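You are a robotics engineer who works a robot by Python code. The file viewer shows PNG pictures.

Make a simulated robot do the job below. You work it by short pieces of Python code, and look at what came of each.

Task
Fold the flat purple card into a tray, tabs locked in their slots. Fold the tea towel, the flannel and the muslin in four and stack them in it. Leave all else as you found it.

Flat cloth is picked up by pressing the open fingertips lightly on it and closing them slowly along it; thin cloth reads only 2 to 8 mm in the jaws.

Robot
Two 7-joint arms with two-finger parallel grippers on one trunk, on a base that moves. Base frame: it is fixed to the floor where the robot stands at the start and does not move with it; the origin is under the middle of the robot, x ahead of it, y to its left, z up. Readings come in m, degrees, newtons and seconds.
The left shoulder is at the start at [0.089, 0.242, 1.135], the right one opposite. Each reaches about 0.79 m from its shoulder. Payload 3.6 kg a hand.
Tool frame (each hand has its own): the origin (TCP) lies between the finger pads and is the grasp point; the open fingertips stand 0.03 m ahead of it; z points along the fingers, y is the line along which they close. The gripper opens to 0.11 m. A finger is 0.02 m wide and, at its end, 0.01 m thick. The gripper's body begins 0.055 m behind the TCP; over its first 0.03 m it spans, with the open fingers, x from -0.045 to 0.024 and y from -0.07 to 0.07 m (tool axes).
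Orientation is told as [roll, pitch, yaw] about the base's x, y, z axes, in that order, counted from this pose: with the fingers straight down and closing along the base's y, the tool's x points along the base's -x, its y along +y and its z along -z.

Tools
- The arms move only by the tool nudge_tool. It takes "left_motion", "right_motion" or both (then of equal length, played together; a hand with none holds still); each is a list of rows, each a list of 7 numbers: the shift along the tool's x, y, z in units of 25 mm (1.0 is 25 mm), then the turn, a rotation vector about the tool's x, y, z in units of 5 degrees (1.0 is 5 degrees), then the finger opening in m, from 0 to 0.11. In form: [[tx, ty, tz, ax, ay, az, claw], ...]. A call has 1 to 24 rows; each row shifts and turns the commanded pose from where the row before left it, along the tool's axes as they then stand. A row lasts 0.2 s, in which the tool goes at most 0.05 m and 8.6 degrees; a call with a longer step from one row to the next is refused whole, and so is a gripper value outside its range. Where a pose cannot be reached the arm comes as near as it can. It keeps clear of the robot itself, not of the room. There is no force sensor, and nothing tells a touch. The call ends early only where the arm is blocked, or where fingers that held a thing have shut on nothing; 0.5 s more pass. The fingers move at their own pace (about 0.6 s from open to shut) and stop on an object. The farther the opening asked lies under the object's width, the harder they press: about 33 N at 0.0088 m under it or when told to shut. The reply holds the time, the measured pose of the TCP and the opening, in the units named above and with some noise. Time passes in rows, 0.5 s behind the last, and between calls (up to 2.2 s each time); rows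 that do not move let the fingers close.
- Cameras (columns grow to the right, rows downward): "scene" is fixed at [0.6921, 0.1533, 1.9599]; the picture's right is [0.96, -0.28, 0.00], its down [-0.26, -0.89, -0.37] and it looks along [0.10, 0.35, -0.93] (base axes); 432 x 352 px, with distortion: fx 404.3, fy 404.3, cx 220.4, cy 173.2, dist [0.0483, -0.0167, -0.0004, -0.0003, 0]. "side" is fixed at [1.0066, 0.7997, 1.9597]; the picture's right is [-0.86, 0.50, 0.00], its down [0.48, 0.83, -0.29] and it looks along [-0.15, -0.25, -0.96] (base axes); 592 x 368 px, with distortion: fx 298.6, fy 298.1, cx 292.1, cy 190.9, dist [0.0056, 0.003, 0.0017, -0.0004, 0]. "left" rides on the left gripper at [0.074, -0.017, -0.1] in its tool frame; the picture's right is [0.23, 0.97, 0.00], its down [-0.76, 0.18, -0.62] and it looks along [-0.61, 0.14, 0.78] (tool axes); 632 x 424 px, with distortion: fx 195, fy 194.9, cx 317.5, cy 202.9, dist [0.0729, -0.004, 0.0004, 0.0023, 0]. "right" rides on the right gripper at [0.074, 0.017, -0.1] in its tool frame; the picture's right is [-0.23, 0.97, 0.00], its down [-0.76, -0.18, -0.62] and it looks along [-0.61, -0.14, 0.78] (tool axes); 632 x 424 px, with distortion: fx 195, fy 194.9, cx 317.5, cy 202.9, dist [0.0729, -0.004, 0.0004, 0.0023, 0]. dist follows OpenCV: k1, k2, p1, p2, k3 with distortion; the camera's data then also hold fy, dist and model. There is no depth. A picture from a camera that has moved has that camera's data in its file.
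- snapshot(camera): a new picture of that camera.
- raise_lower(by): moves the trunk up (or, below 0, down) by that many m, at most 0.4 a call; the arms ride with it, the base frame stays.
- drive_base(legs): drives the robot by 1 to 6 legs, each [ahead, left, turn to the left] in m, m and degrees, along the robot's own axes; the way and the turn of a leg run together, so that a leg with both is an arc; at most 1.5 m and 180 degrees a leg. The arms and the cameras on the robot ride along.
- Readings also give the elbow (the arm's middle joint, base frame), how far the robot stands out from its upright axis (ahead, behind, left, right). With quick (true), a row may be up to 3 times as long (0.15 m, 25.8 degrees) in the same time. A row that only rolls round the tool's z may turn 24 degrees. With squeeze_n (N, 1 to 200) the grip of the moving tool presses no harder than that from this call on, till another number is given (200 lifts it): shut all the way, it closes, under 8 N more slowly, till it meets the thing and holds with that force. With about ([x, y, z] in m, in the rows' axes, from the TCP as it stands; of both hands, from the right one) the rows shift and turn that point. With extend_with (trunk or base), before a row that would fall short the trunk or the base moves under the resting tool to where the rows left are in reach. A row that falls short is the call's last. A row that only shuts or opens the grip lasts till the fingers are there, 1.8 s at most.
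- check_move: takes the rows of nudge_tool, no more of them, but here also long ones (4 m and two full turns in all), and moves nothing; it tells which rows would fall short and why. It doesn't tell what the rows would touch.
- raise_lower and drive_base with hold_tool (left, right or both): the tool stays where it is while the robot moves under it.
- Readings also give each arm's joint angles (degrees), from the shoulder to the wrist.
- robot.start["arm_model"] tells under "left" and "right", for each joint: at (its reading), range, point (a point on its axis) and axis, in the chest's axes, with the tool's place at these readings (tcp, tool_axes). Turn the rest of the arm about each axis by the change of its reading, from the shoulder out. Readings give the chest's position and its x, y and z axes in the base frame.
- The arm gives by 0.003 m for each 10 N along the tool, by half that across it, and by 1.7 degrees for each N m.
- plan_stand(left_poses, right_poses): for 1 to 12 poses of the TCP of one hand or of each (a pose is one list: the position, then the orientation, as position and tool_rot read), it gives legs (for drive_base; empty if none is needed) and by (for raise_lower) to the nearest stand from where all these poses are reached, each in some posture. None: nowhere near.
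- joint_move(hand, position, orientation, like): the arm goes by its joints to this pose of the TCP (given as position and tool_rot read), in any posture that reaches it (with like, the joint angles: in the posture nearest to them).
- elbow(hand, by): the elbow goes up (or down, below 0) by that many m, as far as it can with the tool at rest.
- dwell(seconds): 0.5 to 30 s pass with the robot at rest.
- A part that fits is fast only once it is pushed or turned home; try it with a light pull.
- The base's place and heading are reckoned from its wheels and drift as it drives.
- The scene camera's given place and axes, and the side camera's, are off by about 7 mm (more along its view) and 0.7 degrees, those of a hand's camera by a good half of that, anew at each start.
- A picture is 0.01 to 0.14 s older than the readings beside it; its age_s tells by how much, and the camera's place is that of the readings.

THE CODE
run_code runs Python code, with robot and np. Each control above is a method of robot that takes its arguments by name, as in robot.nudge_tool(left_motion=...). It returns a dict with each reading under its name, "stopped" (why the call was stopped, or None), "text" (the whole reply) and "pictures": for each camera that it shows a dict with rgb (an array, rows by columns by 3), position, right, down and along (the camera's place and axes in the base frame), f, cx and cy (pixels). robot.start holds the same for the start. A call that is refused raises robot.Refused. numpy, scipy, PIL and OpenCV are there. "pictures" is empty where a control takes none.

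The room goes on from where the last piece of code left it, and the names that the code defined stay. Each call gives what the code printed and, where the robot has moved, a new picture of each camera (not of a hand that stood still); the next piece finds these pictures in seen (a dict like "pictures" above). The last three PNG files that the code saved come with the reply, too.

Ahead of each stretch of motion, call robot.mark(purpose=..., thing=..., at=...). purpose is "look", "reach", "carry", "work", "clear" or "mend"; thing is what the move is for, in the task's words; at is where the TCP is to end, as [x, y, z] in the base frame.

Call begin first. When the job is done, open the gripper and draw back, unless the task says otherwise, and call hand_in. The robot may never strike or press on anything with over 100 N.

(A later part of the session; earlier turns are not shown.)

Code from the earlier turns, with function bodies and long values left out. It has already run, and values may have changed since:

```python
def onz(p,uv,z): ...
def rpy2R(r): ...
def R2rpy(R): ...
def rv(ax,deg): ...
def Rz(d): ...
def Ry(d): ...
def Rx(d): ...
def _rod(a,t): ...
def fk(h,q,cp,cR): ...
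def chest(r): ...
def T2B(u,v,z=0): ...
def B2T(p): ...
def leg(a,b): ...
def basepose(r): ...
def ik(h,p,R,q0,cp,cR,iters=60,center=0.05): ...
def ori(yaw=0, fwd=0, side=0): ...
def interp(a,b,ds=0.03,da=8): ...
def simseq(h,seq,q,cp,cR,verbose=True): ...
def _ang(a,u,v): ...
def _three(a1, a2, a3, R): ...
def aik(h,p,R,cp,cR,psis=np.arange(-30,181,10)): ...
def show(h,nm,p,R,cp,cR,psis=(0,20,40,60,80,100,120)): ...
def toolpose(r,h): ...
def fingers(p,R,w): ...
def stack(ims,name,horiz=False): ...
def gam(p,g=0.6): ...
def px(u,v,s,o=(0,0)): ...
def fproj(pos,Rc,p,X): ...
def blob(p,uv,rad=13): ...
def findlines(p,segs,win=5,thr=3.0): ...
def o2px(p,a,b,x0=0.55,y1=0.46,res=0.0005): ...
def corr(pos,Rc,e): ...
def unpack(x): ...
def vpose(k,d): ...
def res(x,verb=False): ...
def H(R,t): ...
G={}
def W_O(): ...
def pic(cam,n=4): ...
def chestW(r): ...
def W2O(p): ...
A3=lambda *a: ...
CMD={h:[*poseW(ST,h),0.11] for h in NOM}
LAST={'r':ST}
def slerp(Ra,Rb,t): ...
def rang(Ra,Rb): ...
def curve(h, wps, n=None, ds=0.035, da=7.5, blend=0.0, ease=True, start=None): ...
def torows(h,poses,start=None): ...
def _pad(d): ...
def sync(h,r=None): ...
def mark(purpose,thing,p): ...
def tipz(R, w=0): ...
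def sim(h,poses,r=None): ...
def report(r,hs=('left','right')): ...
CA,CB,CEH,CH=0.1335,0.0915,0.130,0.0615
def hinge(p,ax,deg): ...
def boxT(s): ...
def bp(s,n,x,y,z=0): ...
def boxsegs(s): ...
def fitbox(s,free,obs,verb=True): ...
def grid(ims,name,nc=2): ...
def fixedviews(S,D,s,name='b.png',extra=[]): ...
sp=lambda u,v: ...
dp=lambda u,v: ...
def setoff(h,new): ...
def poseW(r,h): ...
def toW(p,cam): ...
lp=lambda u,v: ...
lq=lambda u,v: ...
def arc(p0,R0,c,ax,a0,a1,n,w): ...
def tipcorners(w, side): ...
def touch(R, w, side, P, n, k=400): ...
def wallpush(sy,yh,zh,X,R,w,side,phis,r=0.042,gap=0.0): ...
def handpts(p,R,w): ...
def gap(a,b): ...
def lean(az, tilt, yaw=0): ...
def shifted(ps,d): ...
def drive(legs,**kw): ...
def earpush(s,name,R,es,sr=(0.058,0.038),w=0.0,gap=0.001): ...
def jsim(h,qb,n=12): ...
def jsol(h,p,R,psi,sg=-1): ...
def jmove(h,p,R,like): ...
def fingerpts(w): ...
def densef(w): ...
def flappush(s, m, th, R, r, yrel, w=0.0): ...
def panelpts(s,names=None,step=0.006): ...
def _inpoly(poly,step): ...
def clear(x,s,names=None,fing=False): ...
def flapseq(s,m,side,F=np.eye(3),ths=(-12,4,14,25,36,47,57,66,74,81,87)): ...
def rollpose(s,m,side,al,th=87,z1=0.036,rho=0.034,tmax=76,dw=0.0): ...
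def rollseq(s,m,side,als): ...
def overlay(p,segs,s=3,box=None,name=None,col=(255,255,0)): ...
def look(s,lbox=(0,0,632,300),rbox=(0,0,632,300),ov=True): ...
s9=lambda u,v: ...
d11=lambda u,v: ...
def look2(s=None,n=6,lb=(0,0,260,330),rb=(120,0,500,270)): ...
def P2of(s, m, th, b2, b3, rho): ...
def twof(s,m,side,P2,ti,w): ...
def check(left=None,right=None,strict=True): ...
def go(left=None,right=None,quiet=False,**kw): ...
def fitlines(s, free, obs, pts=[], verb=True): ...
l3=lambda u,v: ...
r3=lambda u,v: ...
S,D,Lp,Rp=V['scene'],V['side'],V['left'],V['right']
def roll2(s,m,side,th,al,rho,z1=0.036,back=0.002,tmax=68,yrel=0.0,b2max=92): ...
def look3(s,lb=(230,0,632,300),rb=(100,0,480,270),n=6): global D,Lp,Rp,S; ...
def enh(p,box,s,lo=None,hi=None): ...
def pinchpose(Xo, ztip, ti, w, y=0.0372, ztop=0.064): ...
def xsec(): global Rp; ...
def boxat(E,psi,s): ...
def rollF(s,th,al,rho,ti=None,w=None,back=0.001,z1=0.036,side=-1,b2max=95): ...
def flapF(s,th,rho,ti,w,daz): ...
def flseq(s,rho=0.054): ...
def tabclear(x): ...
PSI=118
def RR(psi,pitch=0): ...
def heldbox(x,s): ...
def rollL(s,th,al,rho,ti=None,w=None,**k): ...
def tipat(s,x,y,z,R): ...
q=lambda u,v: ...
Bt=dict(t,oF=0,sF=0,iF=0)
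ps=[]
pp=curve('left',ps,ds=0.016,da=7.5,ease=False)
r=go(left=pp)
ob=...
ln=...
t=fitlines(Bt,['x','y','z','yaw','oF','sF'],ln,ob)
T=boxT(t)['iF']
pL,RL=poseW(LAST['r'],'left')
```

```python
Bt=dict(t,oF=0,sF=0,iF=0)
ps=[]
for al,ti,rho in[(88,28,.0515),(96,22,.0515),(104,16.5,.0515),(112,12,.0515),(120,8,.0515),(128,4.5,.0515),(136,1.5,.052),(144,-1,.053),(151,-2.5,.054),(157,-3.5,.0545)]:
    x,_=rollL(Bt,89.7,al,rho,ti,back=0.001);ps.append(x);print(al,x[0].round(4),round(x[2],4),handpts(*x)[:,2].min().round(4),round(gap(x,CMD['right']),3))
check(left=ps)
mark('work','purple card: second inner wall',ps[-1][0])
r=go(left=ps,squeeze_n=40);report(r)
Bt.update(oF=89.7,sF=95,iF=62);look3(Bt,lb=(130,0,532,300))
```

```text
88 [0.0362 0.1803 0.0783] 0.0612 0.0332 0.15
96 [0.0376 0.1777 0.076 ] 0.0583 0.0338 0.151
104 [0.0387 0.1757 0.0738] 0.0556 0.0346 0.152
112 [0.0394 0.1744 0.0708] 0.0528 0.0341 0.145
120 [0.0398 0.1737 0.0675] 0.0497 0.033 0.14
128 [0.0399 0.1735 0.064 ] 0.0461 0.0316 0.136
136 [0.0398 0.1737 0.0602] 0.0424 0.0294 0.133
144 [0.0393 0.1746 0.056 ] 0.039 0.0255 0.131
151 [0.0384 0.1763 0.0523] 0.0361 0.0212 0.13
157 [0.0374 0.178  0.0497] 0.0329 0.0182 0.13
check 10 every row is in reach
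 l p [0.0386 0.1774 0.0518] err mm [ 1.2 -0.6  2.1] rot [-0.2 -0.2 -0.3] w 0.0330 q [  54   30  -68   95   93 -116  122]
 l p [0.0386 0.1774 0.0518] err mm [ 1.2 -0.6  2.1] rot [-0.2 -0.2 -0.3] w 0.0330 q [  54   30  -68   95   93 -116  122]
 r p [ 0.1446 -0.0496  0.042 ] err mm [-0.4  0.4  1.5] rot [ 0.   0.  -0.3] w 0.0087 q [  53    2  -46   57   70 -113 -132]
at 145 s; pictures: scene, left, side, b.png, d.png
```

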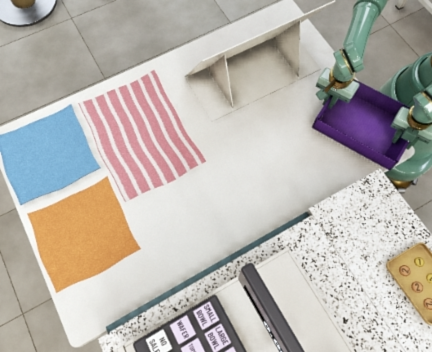

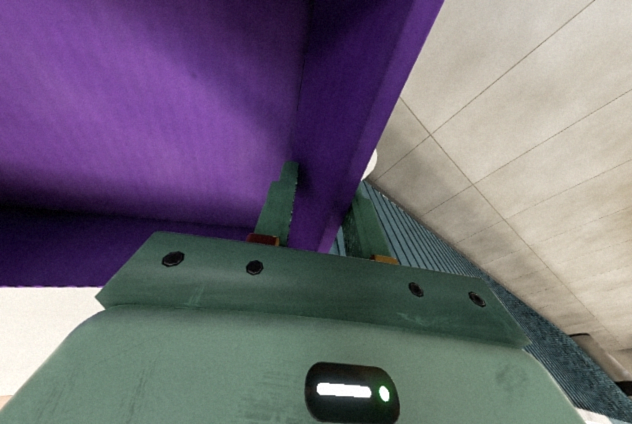

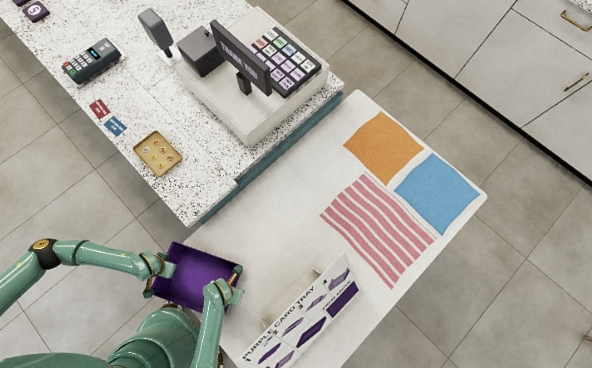

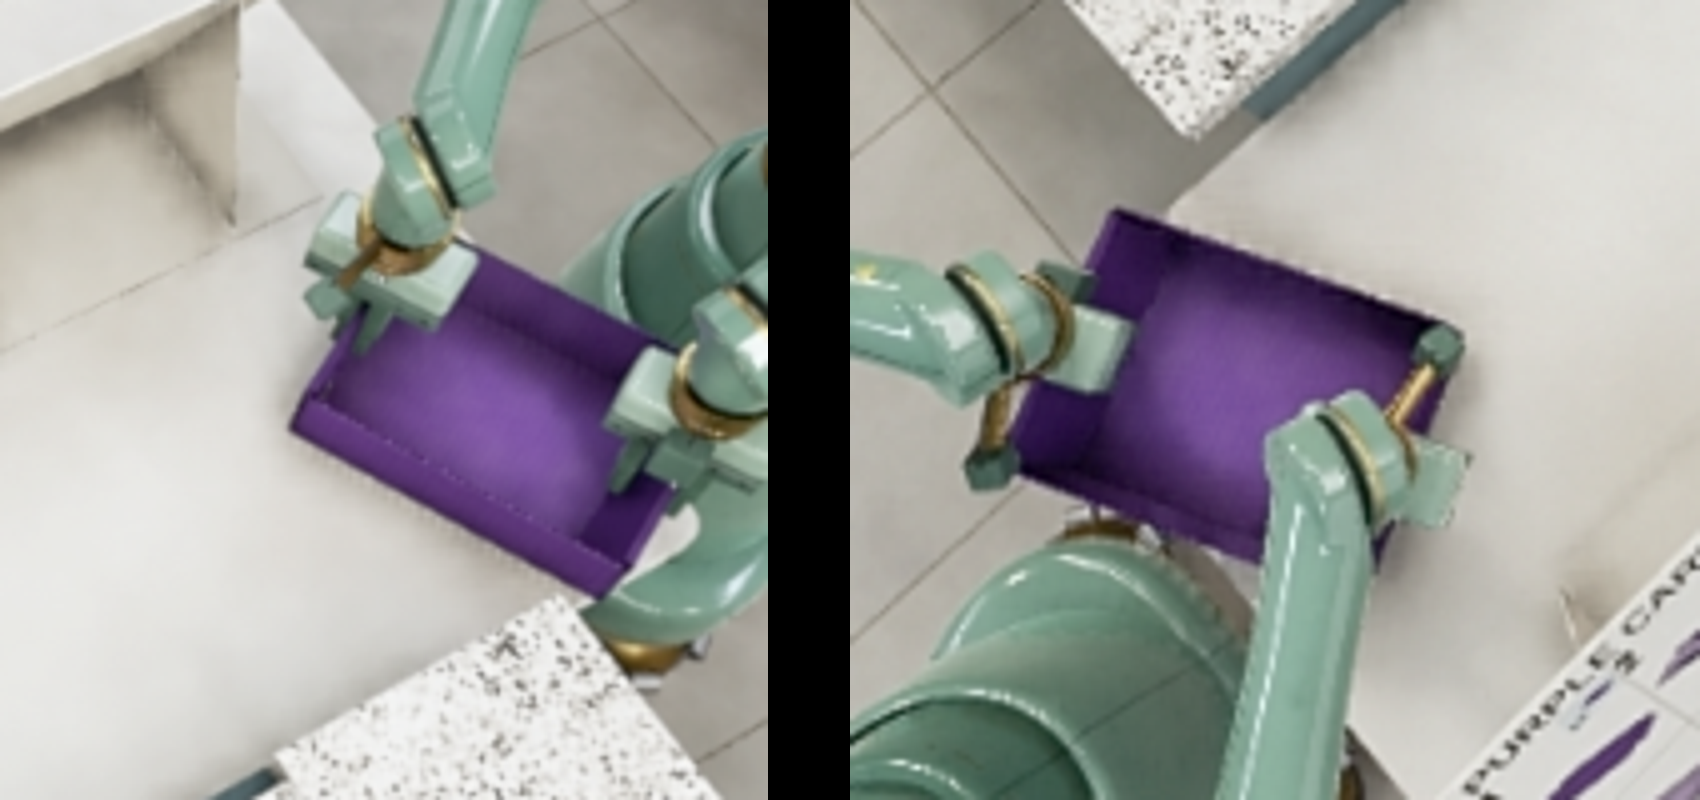

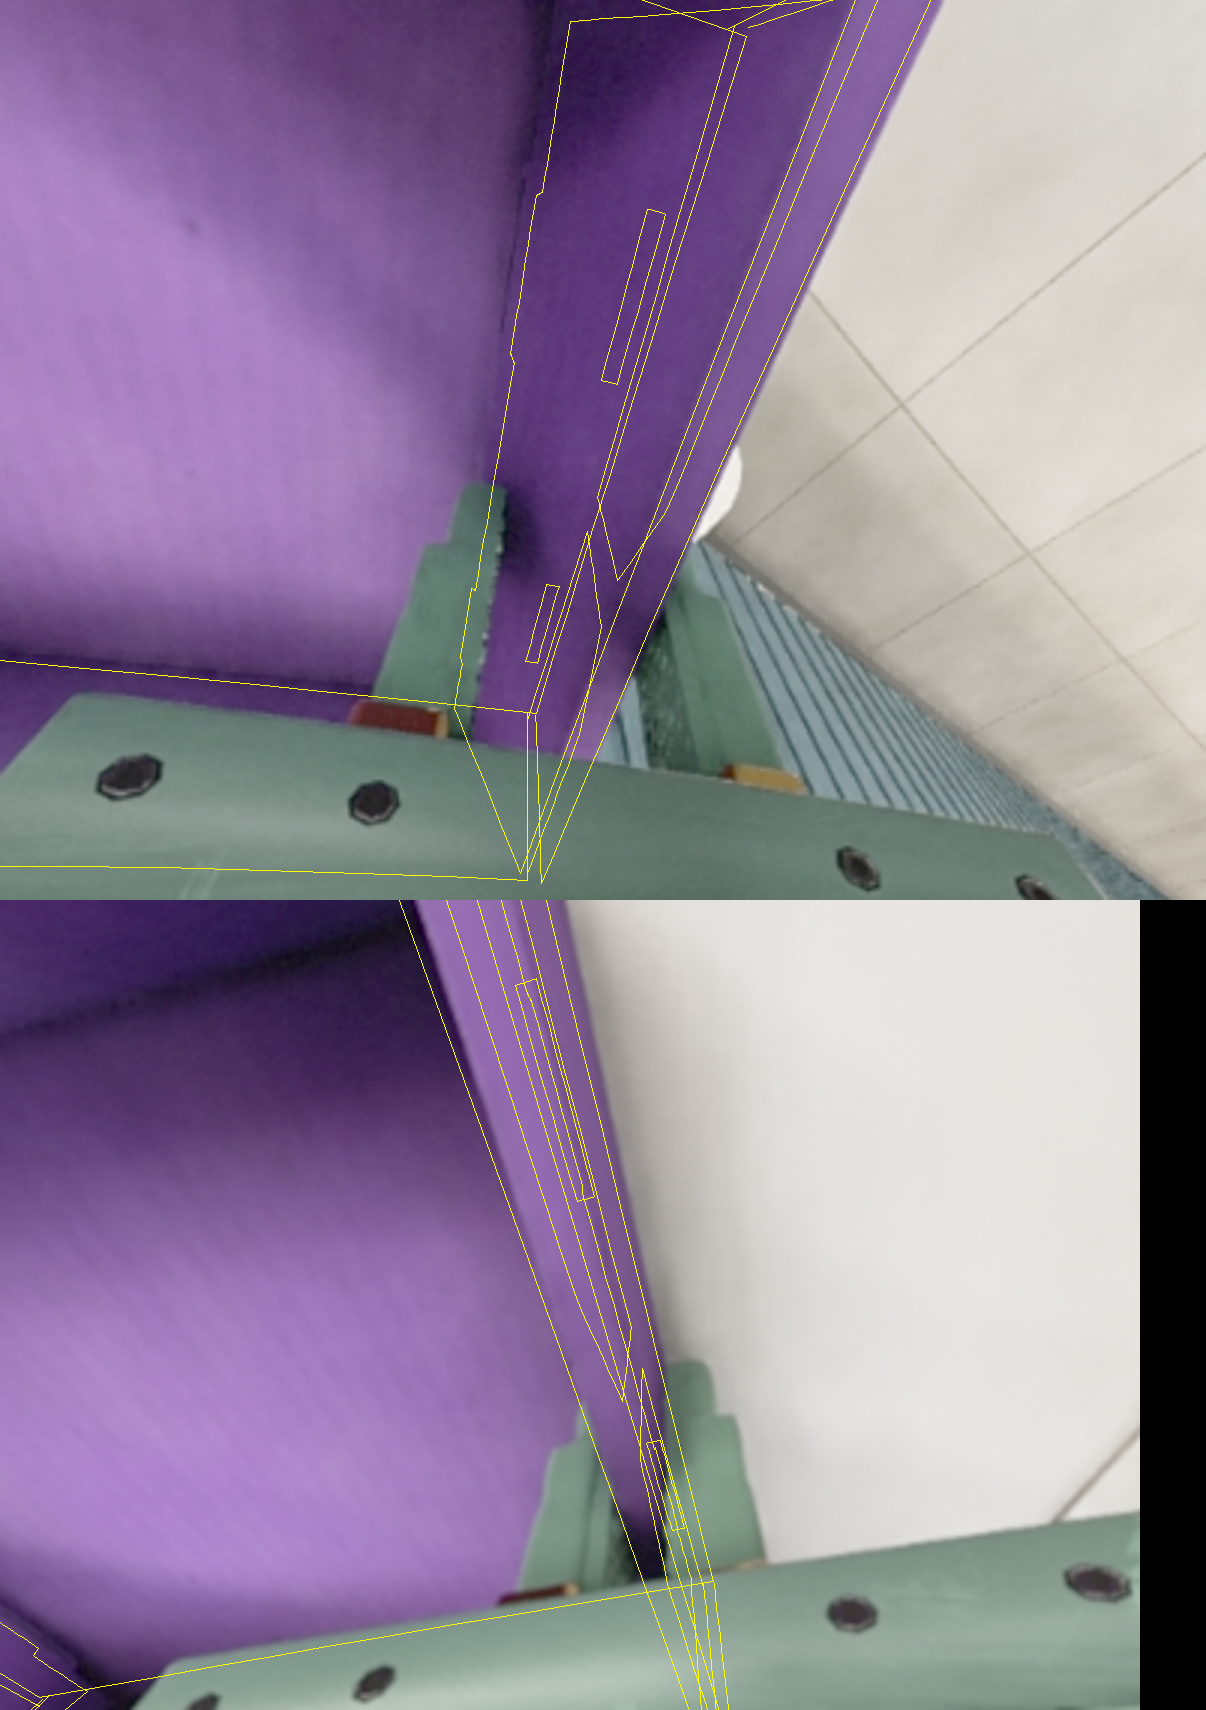

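```python
def pinchF(s,ztip,ti,w,wc,ztop=0.064,out=0.0018):
    B=boxT(s)['base'];f=-B[:3,0];az=np.degrees(np.arctan2(f[1],f[0]));R=lean(az,ti,az+90);up=f*np.cos(np.radians(ti))+A3(0,0,np.sin(np.radians(ti)))
    o=(B@[CA+out,0,0,1])[:3];o[2]=ztip;tipin=o+f*(min(0,np.tan(np.radians(ti)))*(ztop-ztip)+w*np.cos(np.radians(ti)))
    return [tipin-up*w/2-R[:,2]*0.03,R,wc]
ps=[pinchF(Bt,*a) for a in[(0.0155,-4,0.0325,0.032),(0.014,-3.8,0.030,0.026),(0.0145,-3,0.026,0.019),(0.015,-2.2,0.022,0.0135),(0.0153,-1.5,0.018,0.008)]]
print([x[0].round(4) for x in ps])
mark('work','purple card: second tabs into their slots',ps[-1][0])
r=go(left=ps,squeeze_n=40);report(r)
Lp=pic('left',8);overlay(gam(Lp,0.5),[],4,(200,0,480,270),'c.png')
```

```text
[array([0.0377, 0.1775, 0.0466]), array([0.0371, 0.1786, 0.0449]), array([0.0363, 0.1801, 0.0451]), array([0.0355, 0.1816, 0.0454]), array([0.0347, 0.1831, 0.0455])]
 l p [0.036  0.1827 0.0507] err mm [ 1.2 -0.4  5.2] rot [-1.  -1.  -0.1] w 0.0153 q [  52   32  -66   98   91 -112  119]
 l p [0.036  0.1827 0.0507] err mm [ 1.2 -0.4  5.2] rot [-1.  -1.  -0.1] w 0.0153 q [  52   32  -66   98   91 -112  119]
 r p [ 0.1448 -0.0501  0.042 ] err mm [-0.2 -0.1  1.5] rot [ 0.  -0.1 -0.3] w 0.0087 q [  53    2  -46   57   70 -113 -132]
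at 147 s; pictures: scene, left, side, c.png
```

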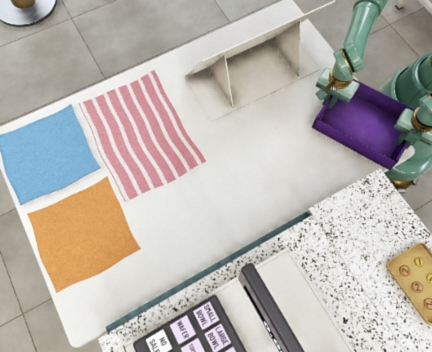

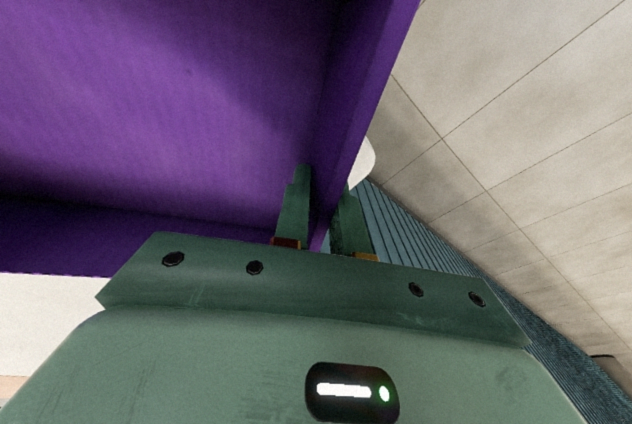

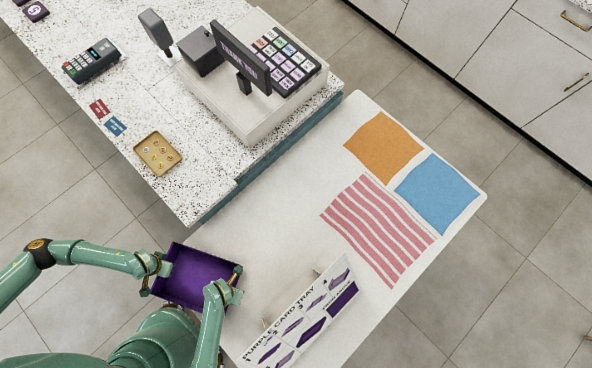

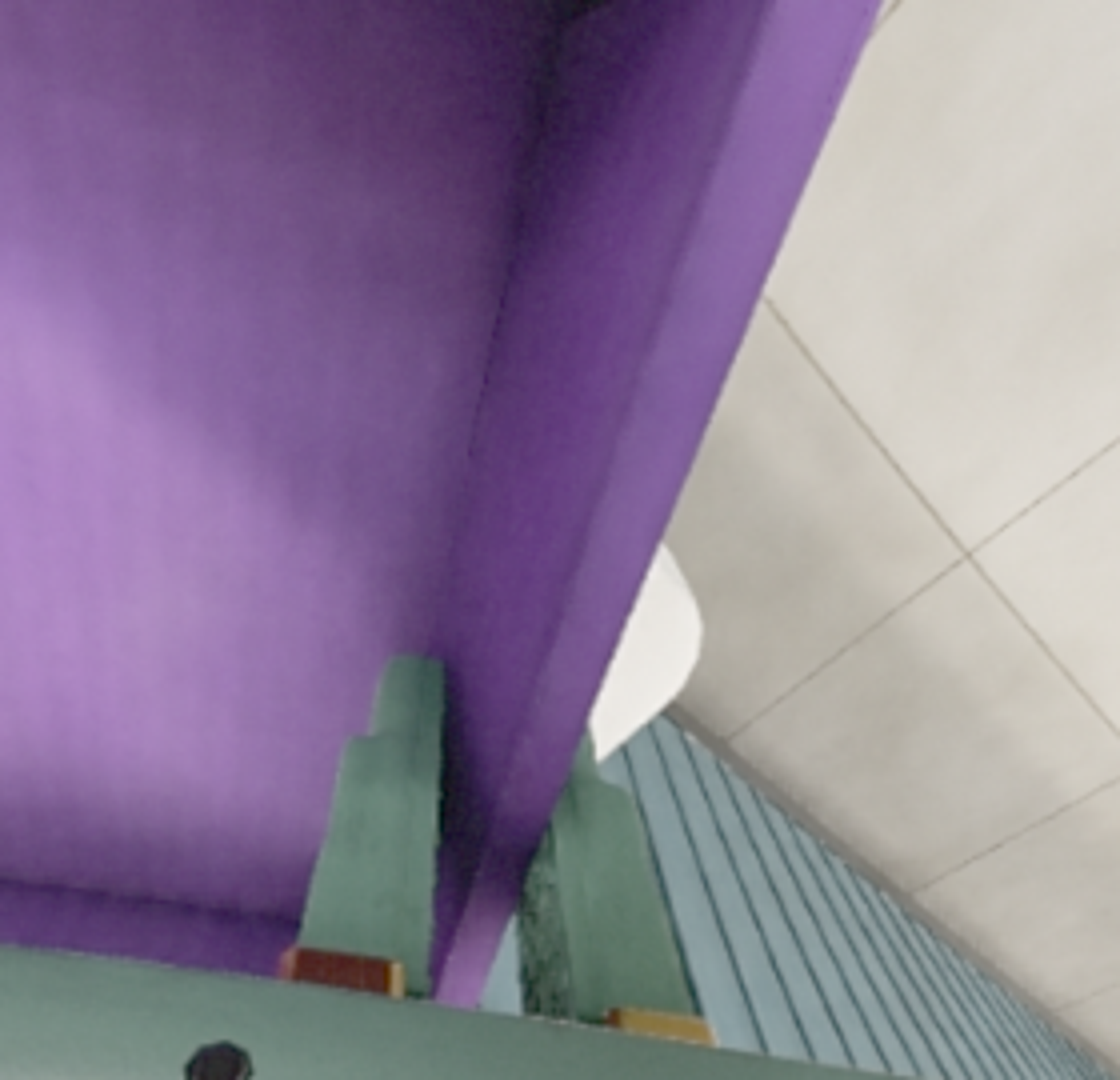

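```python
ps=[pinchF(Bt,*a,out=0.001) for a in[(0.0195,-1,0.014,0.003),(0.0205,-0.4,0.011,0.0),(0.0205,0,0.009,0.0)]]
r=go(left=ps,squeeze_n=40);report(r)
Lp=pic('left',8);overlay(gam(Lp,0.5),[],4,(200,0,480,270),'c.png')
```

```text
l p [0.0333 0.1857 0.0509] err mm [ 0.1 -0.2  0.4] rot [ 0.1 -0.4  0. ] w 0.0087 q [  52   33  -66   98   91 -112  119]
 l p [0.0333 0.1857 0.0509] err mm [ 0.1 -0.2  0.4] rot [ 0.1 -0.4  0. ] w 0.0087 q [  52   33  -66   98   91 -112  119]
 r p [ 0.1446 -0.0494  0.0421] err mm [-0.4  0.6  1.6] rot [ 0.1 -0.2 -0.1] w 0.0087 q [  53    2  -46   58   70 -113 -132]
at 148 s; pictures: scene, left, side, c.png
```

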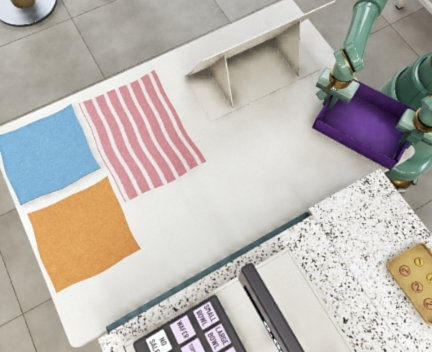

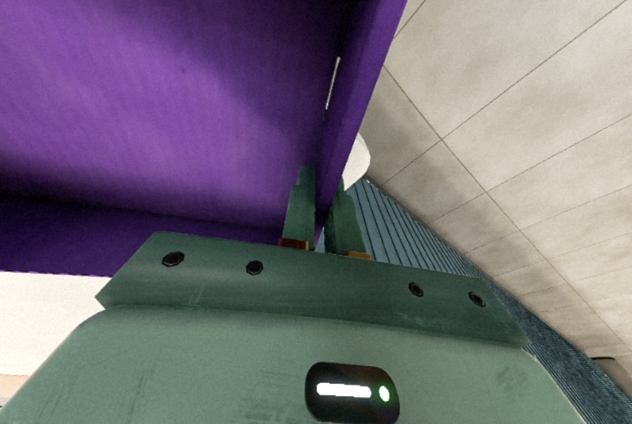

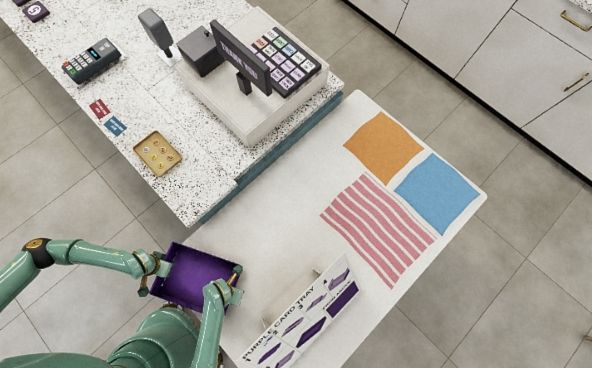

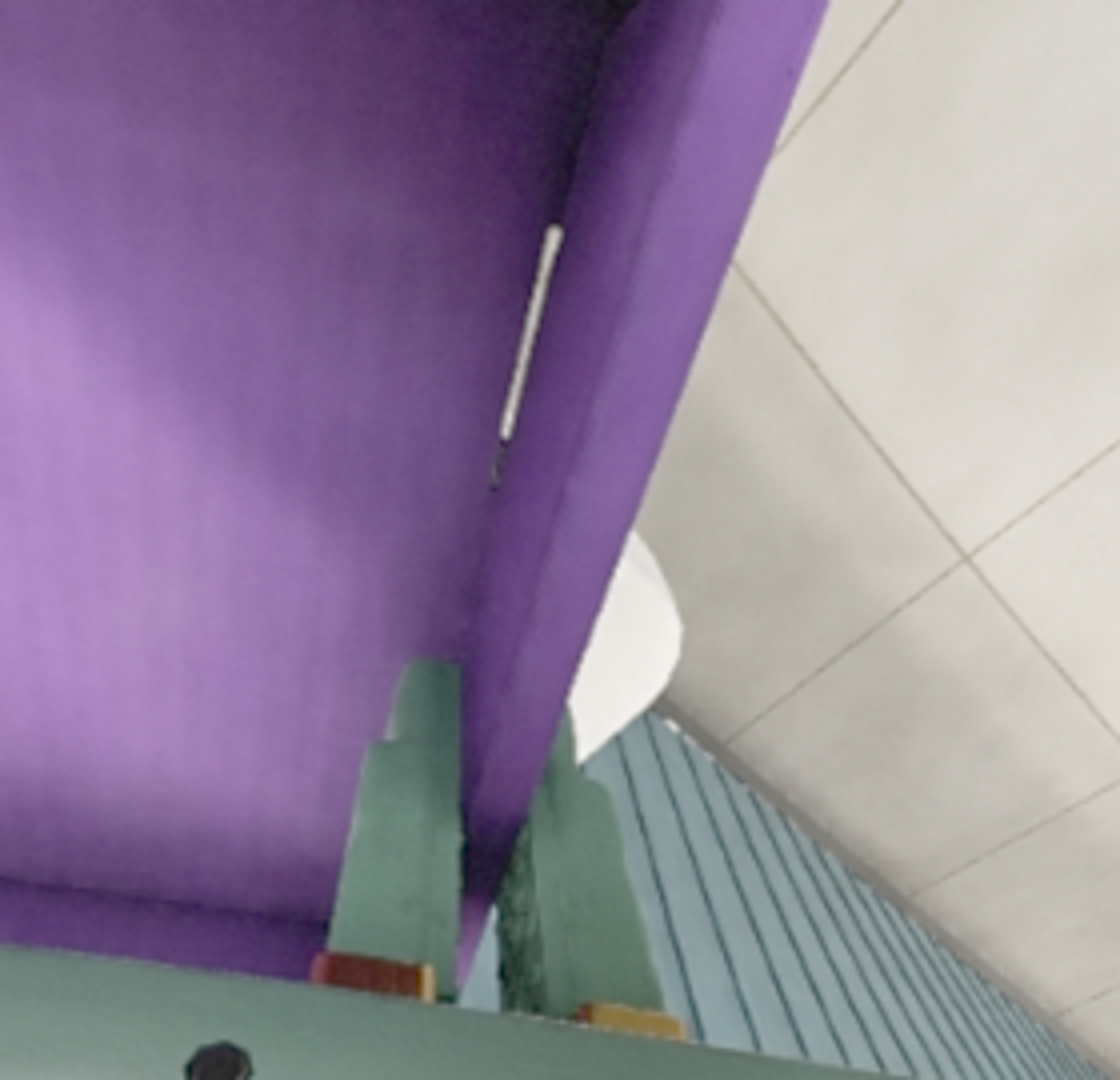

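```python
p0,R1,_=CMD['left'];f=-boxT(Bt)['base'][:3,0]
ps=[[p0+A3(0,0,dz),R1,0.0] for dz in(-0.001,-0.005,-0.0095)]
mark('work','purple card: press the second tabs down',ps[-1][0])
r=go(left=ps,squeeze_n=18);report(r)
A_=pic('left',8)
ps=[[p0+A3(0,0,-0.003),R1,0.013],[p0+f*0.005+A3(0,0,-0.001),R1,0.026],[p0+f*0.008+A3(0,0,0.001),R1,0.032]]
mark('work','purple card: check that the second tabs hold',ps[-1][0])
r=go(left=ps);report(r)
Lp=pic('left',8);stack([overlay(gam(A_,0.5),[],4,(260,0,440,270)),overlay(gam(Lp,0.5),[],4,(240,0,460,270))],'c.png',True)
```

```text
l p [0.0331 0.1858 0.0494] err mm [-0.1 -0.1  8.4] rot [-0.  -0.4 -0.1] w 0.0093 q [  52   33  -66   98   90 -112  119]
 l p [0.0331 0.1858 0.0494] err mm [-0.1 -0.1  8.4] rot [-0.  -0.4 -0.1] w 0.0093 q [  52   33  -66   98   90 -112  119]
 r p [ 0.1444 -0.0495  0.0421] err mm [-0.6  0.5  1.6] rot [ 0.1 -0.2 -0.2] w 0.0087 q [  53    2  -46   57   70 -112 -133]
 l p [0.0366 0.1799 0.052 ] err mm [-0.4  1.   0.5] rot [ 0.1 -0.2 -0.1] w 0.0321 q [  53   32  -66   97   91 -113  120]
 l p [0.0366 0.1799 0.052 ] err mm [-0.4  1.   0.5] rot [ 0.1 -0.2 -0.1] w 0.0321 q [  53   32  -66   97   91 -113  120]
 r p [ 0.1445 -0.0491  0.0421] err mm [-0.5  0.9  1.6] rot [ 0.1 -0.2 -0.2] w 0.0087 q [  53    2  -46   58   70 -113 -132]
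at 150 s; pictures: scene, left, side, c.png
```

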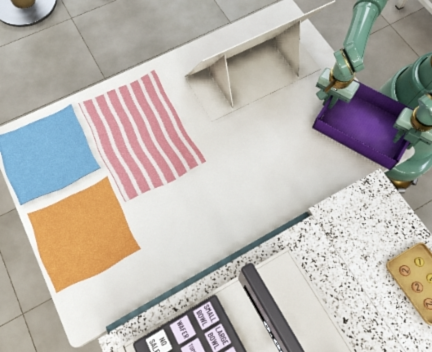

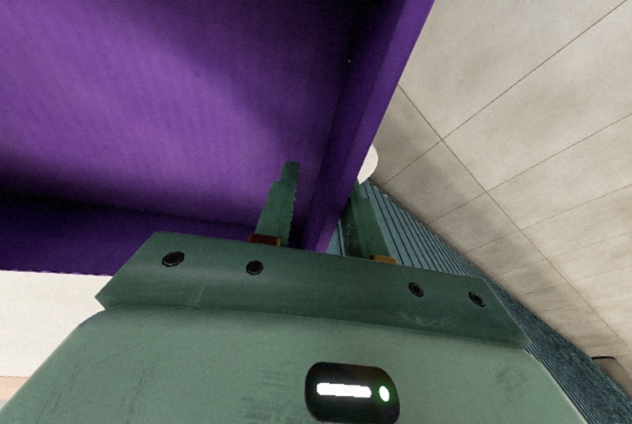

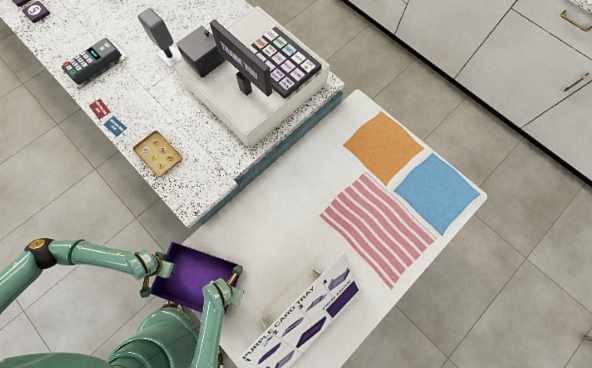

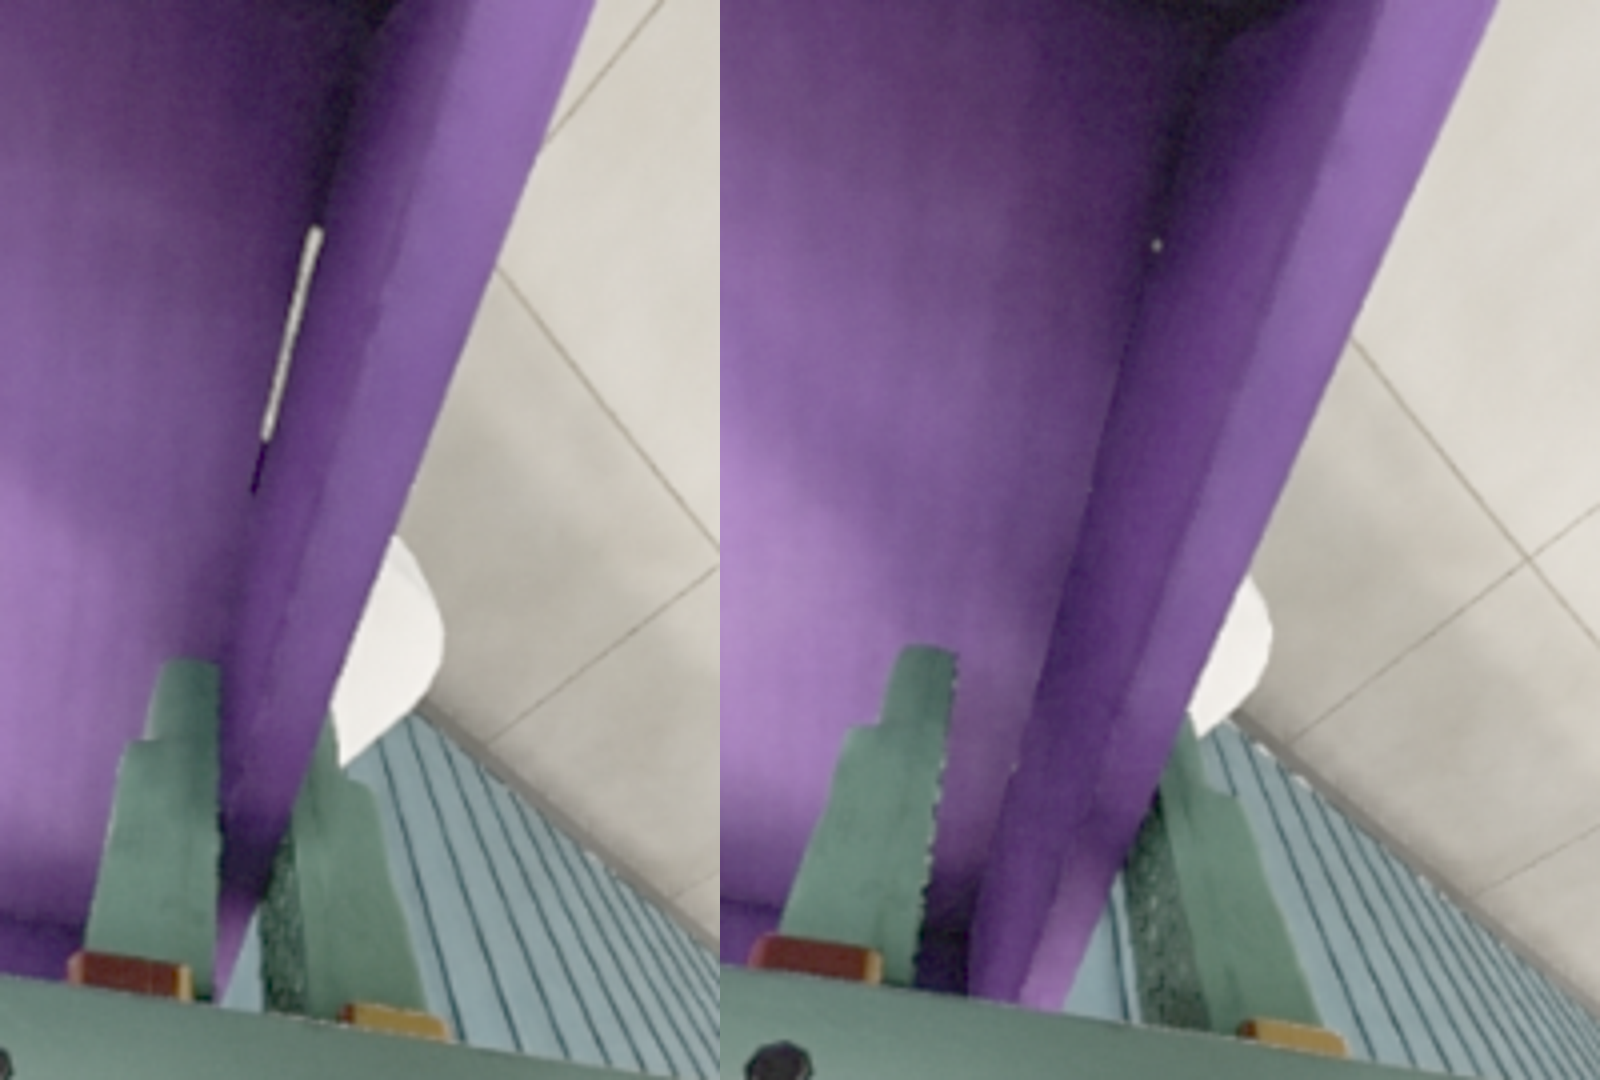

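```python
print(robot.start.keys()); print(robot.start['text'][:1800])
print({k:v for k,v in robot.start['arm_model'].items() if k not in('left','right')})
print(B2T(A3(0,0,0)) if True else '', G.keys())
S=pic('scene',8);D=pic('side',8)
stack([overlay(gam(D,0.7),[],5,(60,250,260,368)),overlay(gam(S,0.7),[],5,(330,0,432,200))],'c.png',True)
```

```text
dict_keys(['stopped', 'text', 'time_s', 'left_position', 'left_tool_rot', 'left_gripper_width', 'left_joint angles', 'left_elbow', 'right_position', 'right_tool_rot', 'right_gripper_width', 'right_joint angles', 'right_elbow', 'trunk travel left (down, up)', 'robot x, y, heading', 'stands out', 'chest position', 'chest axes', 'pictures', 'arm_model'])
time_s: 0.0
left_position: [0.2776, 0.3836, 1.0326]
left_tool_rot: [-0.2, -0.2, -0.3]
left_gripper_width: 0.1101
left_joint angles: [32.9, 139.1, -25.7, 142.1, 143.6, -69.2, 40.2]
left_elbow: [0.0301, 0.4559, 1.3559]
right_position: [0.3438, 0.0653, 0.9278]
right_tool_rot: [0.1, 0.4, -0.2]
right_gripper_width: 0.1101
right_joint angles: [104.7, 0.8, -96.0, 108.3, 122.6, -100.0, 138.2]
right_elbow: [0.401, -0.217, 1.151]
trunk travel left (down, up): [-0.252, 0.511]
robot x, y, heading: [-0.0016, 0.0012, 0.1]
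stands out: [0.46, 0.27, 0.53, 0.3]
chest position: [0.0703, 0.0003, 1.1386]
chest axes: [[0.9809, 0.0, -0.1944], [0.0, 1.0, -0.0002], [0.1944, 0.0002, 0.9809]]
{}
[-0.3695 -0.1468  0.    ] dict_keys(['T_W', 'T_O', 'base'])
at 150 s; pictures: c.png
```

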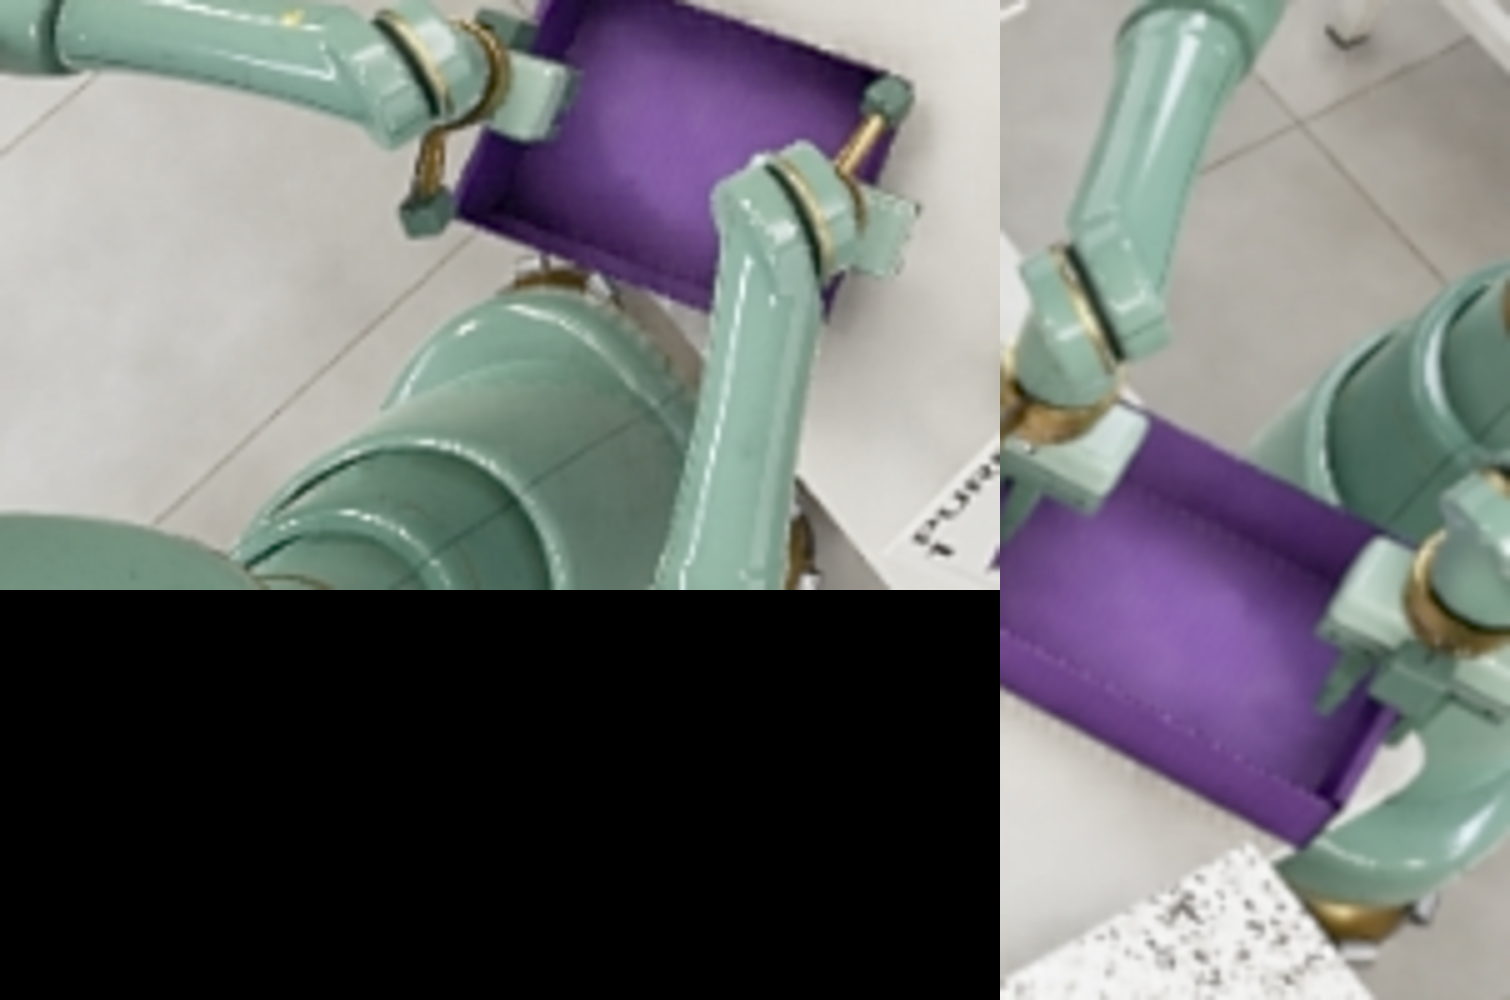

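```python
cp,cR=chestW(LAST['r']);b=W_O()@np.r_[LAST['r']['robot x, y, heading'][:2],0,1];print('origin W',b.round(3),cp.round(3),cR.round(3))
for z in(0.0,-0.05,0.1):
    R=lean(200,45,20)
    way=curve('left',[(A3(-0.02,0.2,0.14),ori(20),0.0),(A3(-0.15,0.05,z+0.021),R,0.0)],ds=0.12,da=20,ease=False)
    n0=len(way);xs=np.arange(-0.2,-0.40,-0.012)[:24-n0]
    ps=way+[[A3(x,b[1],z)-R[:,2]*0.03,R,0.0] for x in xs]
    r=robot.check_move(left_motion=torows('left',ps));print(z,n0,r['text'][:600]);print({n0+i+1:round(x-b[0],3) for i,x in enumerate(xs)})
```

```text
origin W [-0.404  0.006 -0.799  1.   ] [-0.367  0.008  0.439] [[ 0.994 -0.038  0.105]
 [ 0.038  0.999  0.004]
 [-0.105 -0.     0.994]]
0.0 4 left hand would fall short: row 13, 14, 15, 16, 17, 18, 19, 20, 21 (row 13: the arm would meet the robot's body; short by 0.008 m and 0.0 degrees; no clear posture reaches the last pose from here; it does with the base -0.1 m ahead and 0.0 to the left; with extend_with the robot looks for a place from which the rows are in reach)
{5: np.float64(0.204), 6: np.float64(0.192), 7: np.float64(0.18), 8: np.float64(0.168), 9: np.float64(0.156), 10: np.float64(0.144), 11: np.float64(0.132), 12: np.float64(0.12), 13: np.float64(0.108), 14: np.float64(0.096), 15: np.float64(0.084), 16: np.float64(0.072), 17: np.float64(0.06), 18: np.float64(0.048), 19: np.float64(0.036), 20: np.float64(0.024), 21: np.float64(0.012)}
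-0.05 4 left hand would fall short: row 13, 14, 15, 16, 17, 18, 19, 20, 21 (row 13: the arm would meet the robot's body; short by 0.006 m and 0.0 degrees; no clear posture reaches the last pose from here; it does with the base -0.1 m ahead and 0.0 to the left; with extend_with the robot looks for a place from which the rows are in reach)
{5: np.float64(0.204), 6: np.float64(0.192), 7: np.float64(0.18), 8: np.float64(0.168), 9: np.float64(0.156), 10: np.float64(0.144), 11: np.float64(0.132), 12: np.float64(0.12), 13: np.float64(0.108), 14: np.float64(0.096), 15: np.float64(0.084), 16: np.float64(0.072), 17: np.float64(0.06), 18: np.float64(0.048), 19: np.float64(0.036), 20: np.float64(0.024), 21: np.float64(0.012)}
0.1 4 left hand would fall short: row 9, 10, 11, 12, 13, 14, 15, 16, 17, 18, 19, 20, 21 (row 9: the arm would meet the robot's body; short by 0.005 m and 0.0 degrees; no clear posture reaches the last pose from here; it does with the base -0.071 m ahead and 0.071 to the left and the trunk moved by 0.15; with extend_with the robot looks for a place from which the rows are in reach)
{5: np.float64(0.204), 6: np.float64(0.192), 7: np.float64(0.18), 8: np.float64(0.168), 9: np.float64(0.156), 10: np.float64(0.144), 11: np.float64(0.132), 12: np.float64(0.12), 13: np.float64(0.108), 14: np.float64(0.096), 15: np.float64(0.084), 16: np.float64(0.072), 17: np.float64(0.06), 18: np.float64(0.048), 19: np.float64(0.036), 20: np.float64(0.024), 21: np.float64(0.012)}
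at 150 s; pictures: scene, side
```

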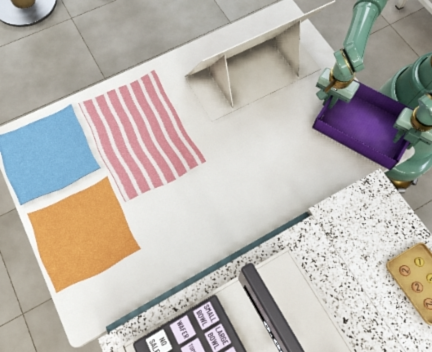

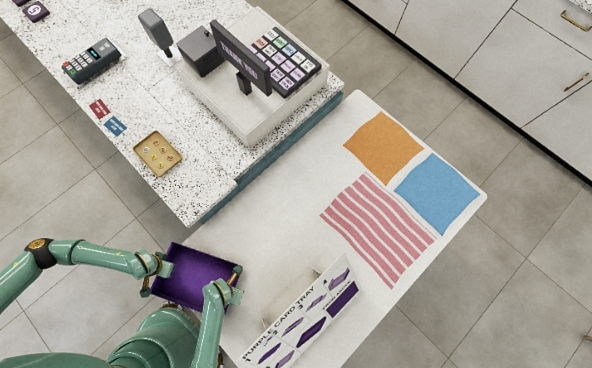

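```python
BX=dict(Bt,oF=90,sF=90,iF=90,eLF=90,eRF=90,wL=89,wR=89)
b0=W_O()@H(Rz(LAST['r']['robot x, y, heading'][2]),LAST['r']['robot x, y, heading'][:2]+[0]);hd=np.degrees(np.arctan2(b0[1,0],b0[0,0]));print(b0[:3,3],hd)
def rob(a,l,z):p=(b0@[a,l,0,1])[:3];p[2]=z;return p
pl0,Rl0,_=CMD['left']
plc=curve('left',[(pl0+A3(0,0,0.065),Rl0,0.032),(rob(0.40,0.26,0.17),ori(-30),0.05),(rob(0.37,0.29,0.17),ori(-90+hd),0.05)],ds=0.04,da=8.3,blend=0.6)
prc=[list(CMD['right'])]*2+curve('right',[(A3(0.14,-0.05,0.10),RR(PSI-2,1),0),(A3(0.06,-0.055,0.155),RR(80,2),0),(rob(0.31,-0.076,0.155),RR(hd,2),0)],ds=0.04,da=8.3,blend=0.7)
n=max(len(plc),len(prc));plc+=[plc[-1]]*(n-len(plc));prc+=[prc[-1]]*(n-len(prc))
for a,b in zip(plc,prc):
    s=heldbox(b,BX);P=np.vstack(boxsegs(s));oc=P[(P[:,0]>0.175)&(P[:,1]>0.215)]
    print(a[0].round(3),b[0].round(3),clear(a,s,fing=True),oc[:,2].min().round(3) if len(oc) else None,P[:,1].min().round(3))
check(left=plc,right=prc)
W2T=lambda p:B2T((G['T_W']@np.r_[p,1])[:3])
print('round base',W2T(onz(S,A3(28,8),-0.78)),W2T(onz(S,A3(28,24),-0.79)),'robot T',W2T(b0[:3,3]))
```

```text
[-0.4042  0.0057 -0.799 ] 2.102695165088024
[0.037 0.179 0.071] [ 0.145 -0.05   0.04 ] (0.006, 'tip+1', 'oF') None -0.096
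[0.036 0.18  0.107] [ 0.145 -0.05   0.04 ] (0.017, 'tip+1', 'oF') None -0.096
[0.031 0.191 0.123] [ 0.143 -0.05   0.059] (0.013, 'tip-1', 'iF') None -0.095
[0.024 0.205 0.13 ] [ 0.138 -0.05   0.093] (-0.004, 'tip-1', 'iF') None -0.092
[0.017 0.219 0.138] [ 0.124 -0.051  0.111] (-0.002, 'tip-1', 'oF') None -0.084
[0.01  0.233 0.145] [ 0.106 -0.052  0.123] (-0.002, 'sh-1', 'oF') None -0.073
[0.003 0.247 0.152] [ 0.089 -0.053  0.135] (0.002, 'sh-1', 'oF') None -0.062
[-0.004  0.261  0.16 ] [ 0.071 -0.054  0.147] (0.013, 'sh-1', 'oF') None -0.067
[-0.011  0.275  0.167] [ 0.054 -0.055  0.154] (0.046, 'tip-1', 'oF') None -0.081
[-0.017  0.283  0.17 ] [ 0.039 -0.056  0.155] (0.069, 'block', 'oF') None -0.093
[-0.021  0.287  0.17 ] [ 0.024 -0.056  0.155] (0.087, 'block', 'oF') None -0.105
[-0.026  0.291  0.17 ] [ 0.008 -0.056  0.155] (0.109, 'block', 'oF') None -0.115
[-0.03   0.295  0.17 ] [-0.007 -0.057  0.155] (0.135, 'block', 'wL') None -0.125
[-0.034  0.299  0.17 ] [-0.023 -0.057  0.155] (0.159, 'block', 'wL') None -0.133
[-0.039  0.303  0.17 ] [-0.038 -0.057  0.155] (0.182, 'block', 'wL') None -0.14
[-0.043  0.307  0.17 ] [-0.053 -0.058  0.155] (0.203, 'block', 'wL') None -0.146
[-0.045  0.309  0.17 ] [-0.069 -0.058  0.155] (0.219, 'block', 'wL') None -0.149
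[-0.045  0.309  0.17 ] [-0.084 -0.059  0.155] (0.231, 'block', 'wL') None -0.151
[-0.045  0.309  0.17 ] [-0.092 -0.059  0.155] (0.236, 'block', 'wL') None -0.152
check 19 every row is in reach
round base [0.2338 1.9844 0.019 ] [0.1915 1.8817 0.009 ] robot T [ 1.5313  0.21   -0.    ]
at 150 s; pictures: scene, side
```

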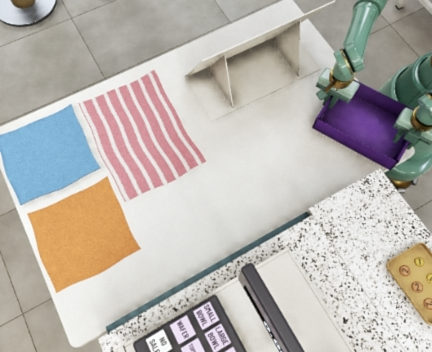

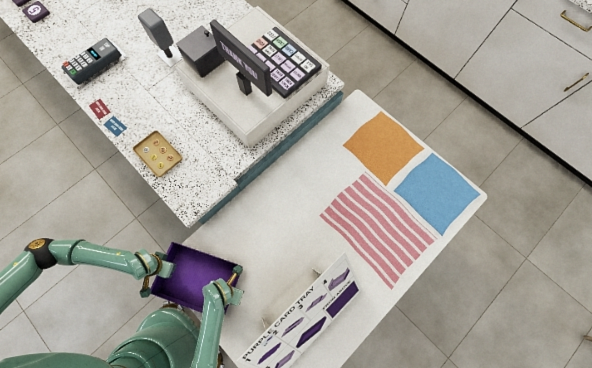

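```python
plc=curve('left',[(pl0+A3(0,0,0.062),Rl0,0.032),(A3(0.0,0.27,0.165),ori(10),0.04),(rob(0.37,0.29,0.17),ori(-90+hd),0.05)],ds=0.042,da=8.3,blend=0.5)
prc=[list(CMD['right'])]*3+curve('right',[(A3(0.14,-0.05,0.085),RR(PSI-4,1),0),(A3(0.06,-0.055,0.15),RR(75,2),0),(rob(0.31,-0.076,0.155),RR(hd,2),0)],ds=0.04,da=8.3,blend=0.7)
n=max(len(plc),len(prc));plc+=[plc[-1]]*(n-len(plc));prc+=[prc[-1]]*(n-len(prc))
cl=[clear(a,heldbox(b,BX),fing=True)[0] for a,b in zip(plc,prc)];print(cl)
assert min(cl[2:])>0.015
check(left=plc,right=prc)
mark('carry','purple tray: take it to the cloths',prc[-1][0])
r=go(left=plc,right=prc)
Lp=pic('left',6);Rp=pic('right',6);stack([overlay(gam(Lp,0.6),[],2),overlay(gam(Rp,0.6),[],2)],'d.png')
```

```text
[0.006, 0.023, 0.042, 0.053, 0.059, 0.052, 0.043, 0.037, 0.059, 0.076, 0.094, 0.115, 0.139, 0.163, 0.184, 0.204, 0.219, 0.231, 0.236]
check 19 every row is in reach
 l p [-0.0454  0.3104  0.1698] err mm [-0.3  1.3 -0.2] rot [-0.   0.2  0.1] w 0.0504 q [  43   59  -42  126  117 -130   10]
 r p [-0.092  -0.0584  0.1548] err mm [-0.4  0.5 -0.2] rot [ 0.2  0.  -0.2] w 0.0090 q [  63   27  -79  130  109 -131   54]
at 154 s; pictures: scene, right, left, side, d.png
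```

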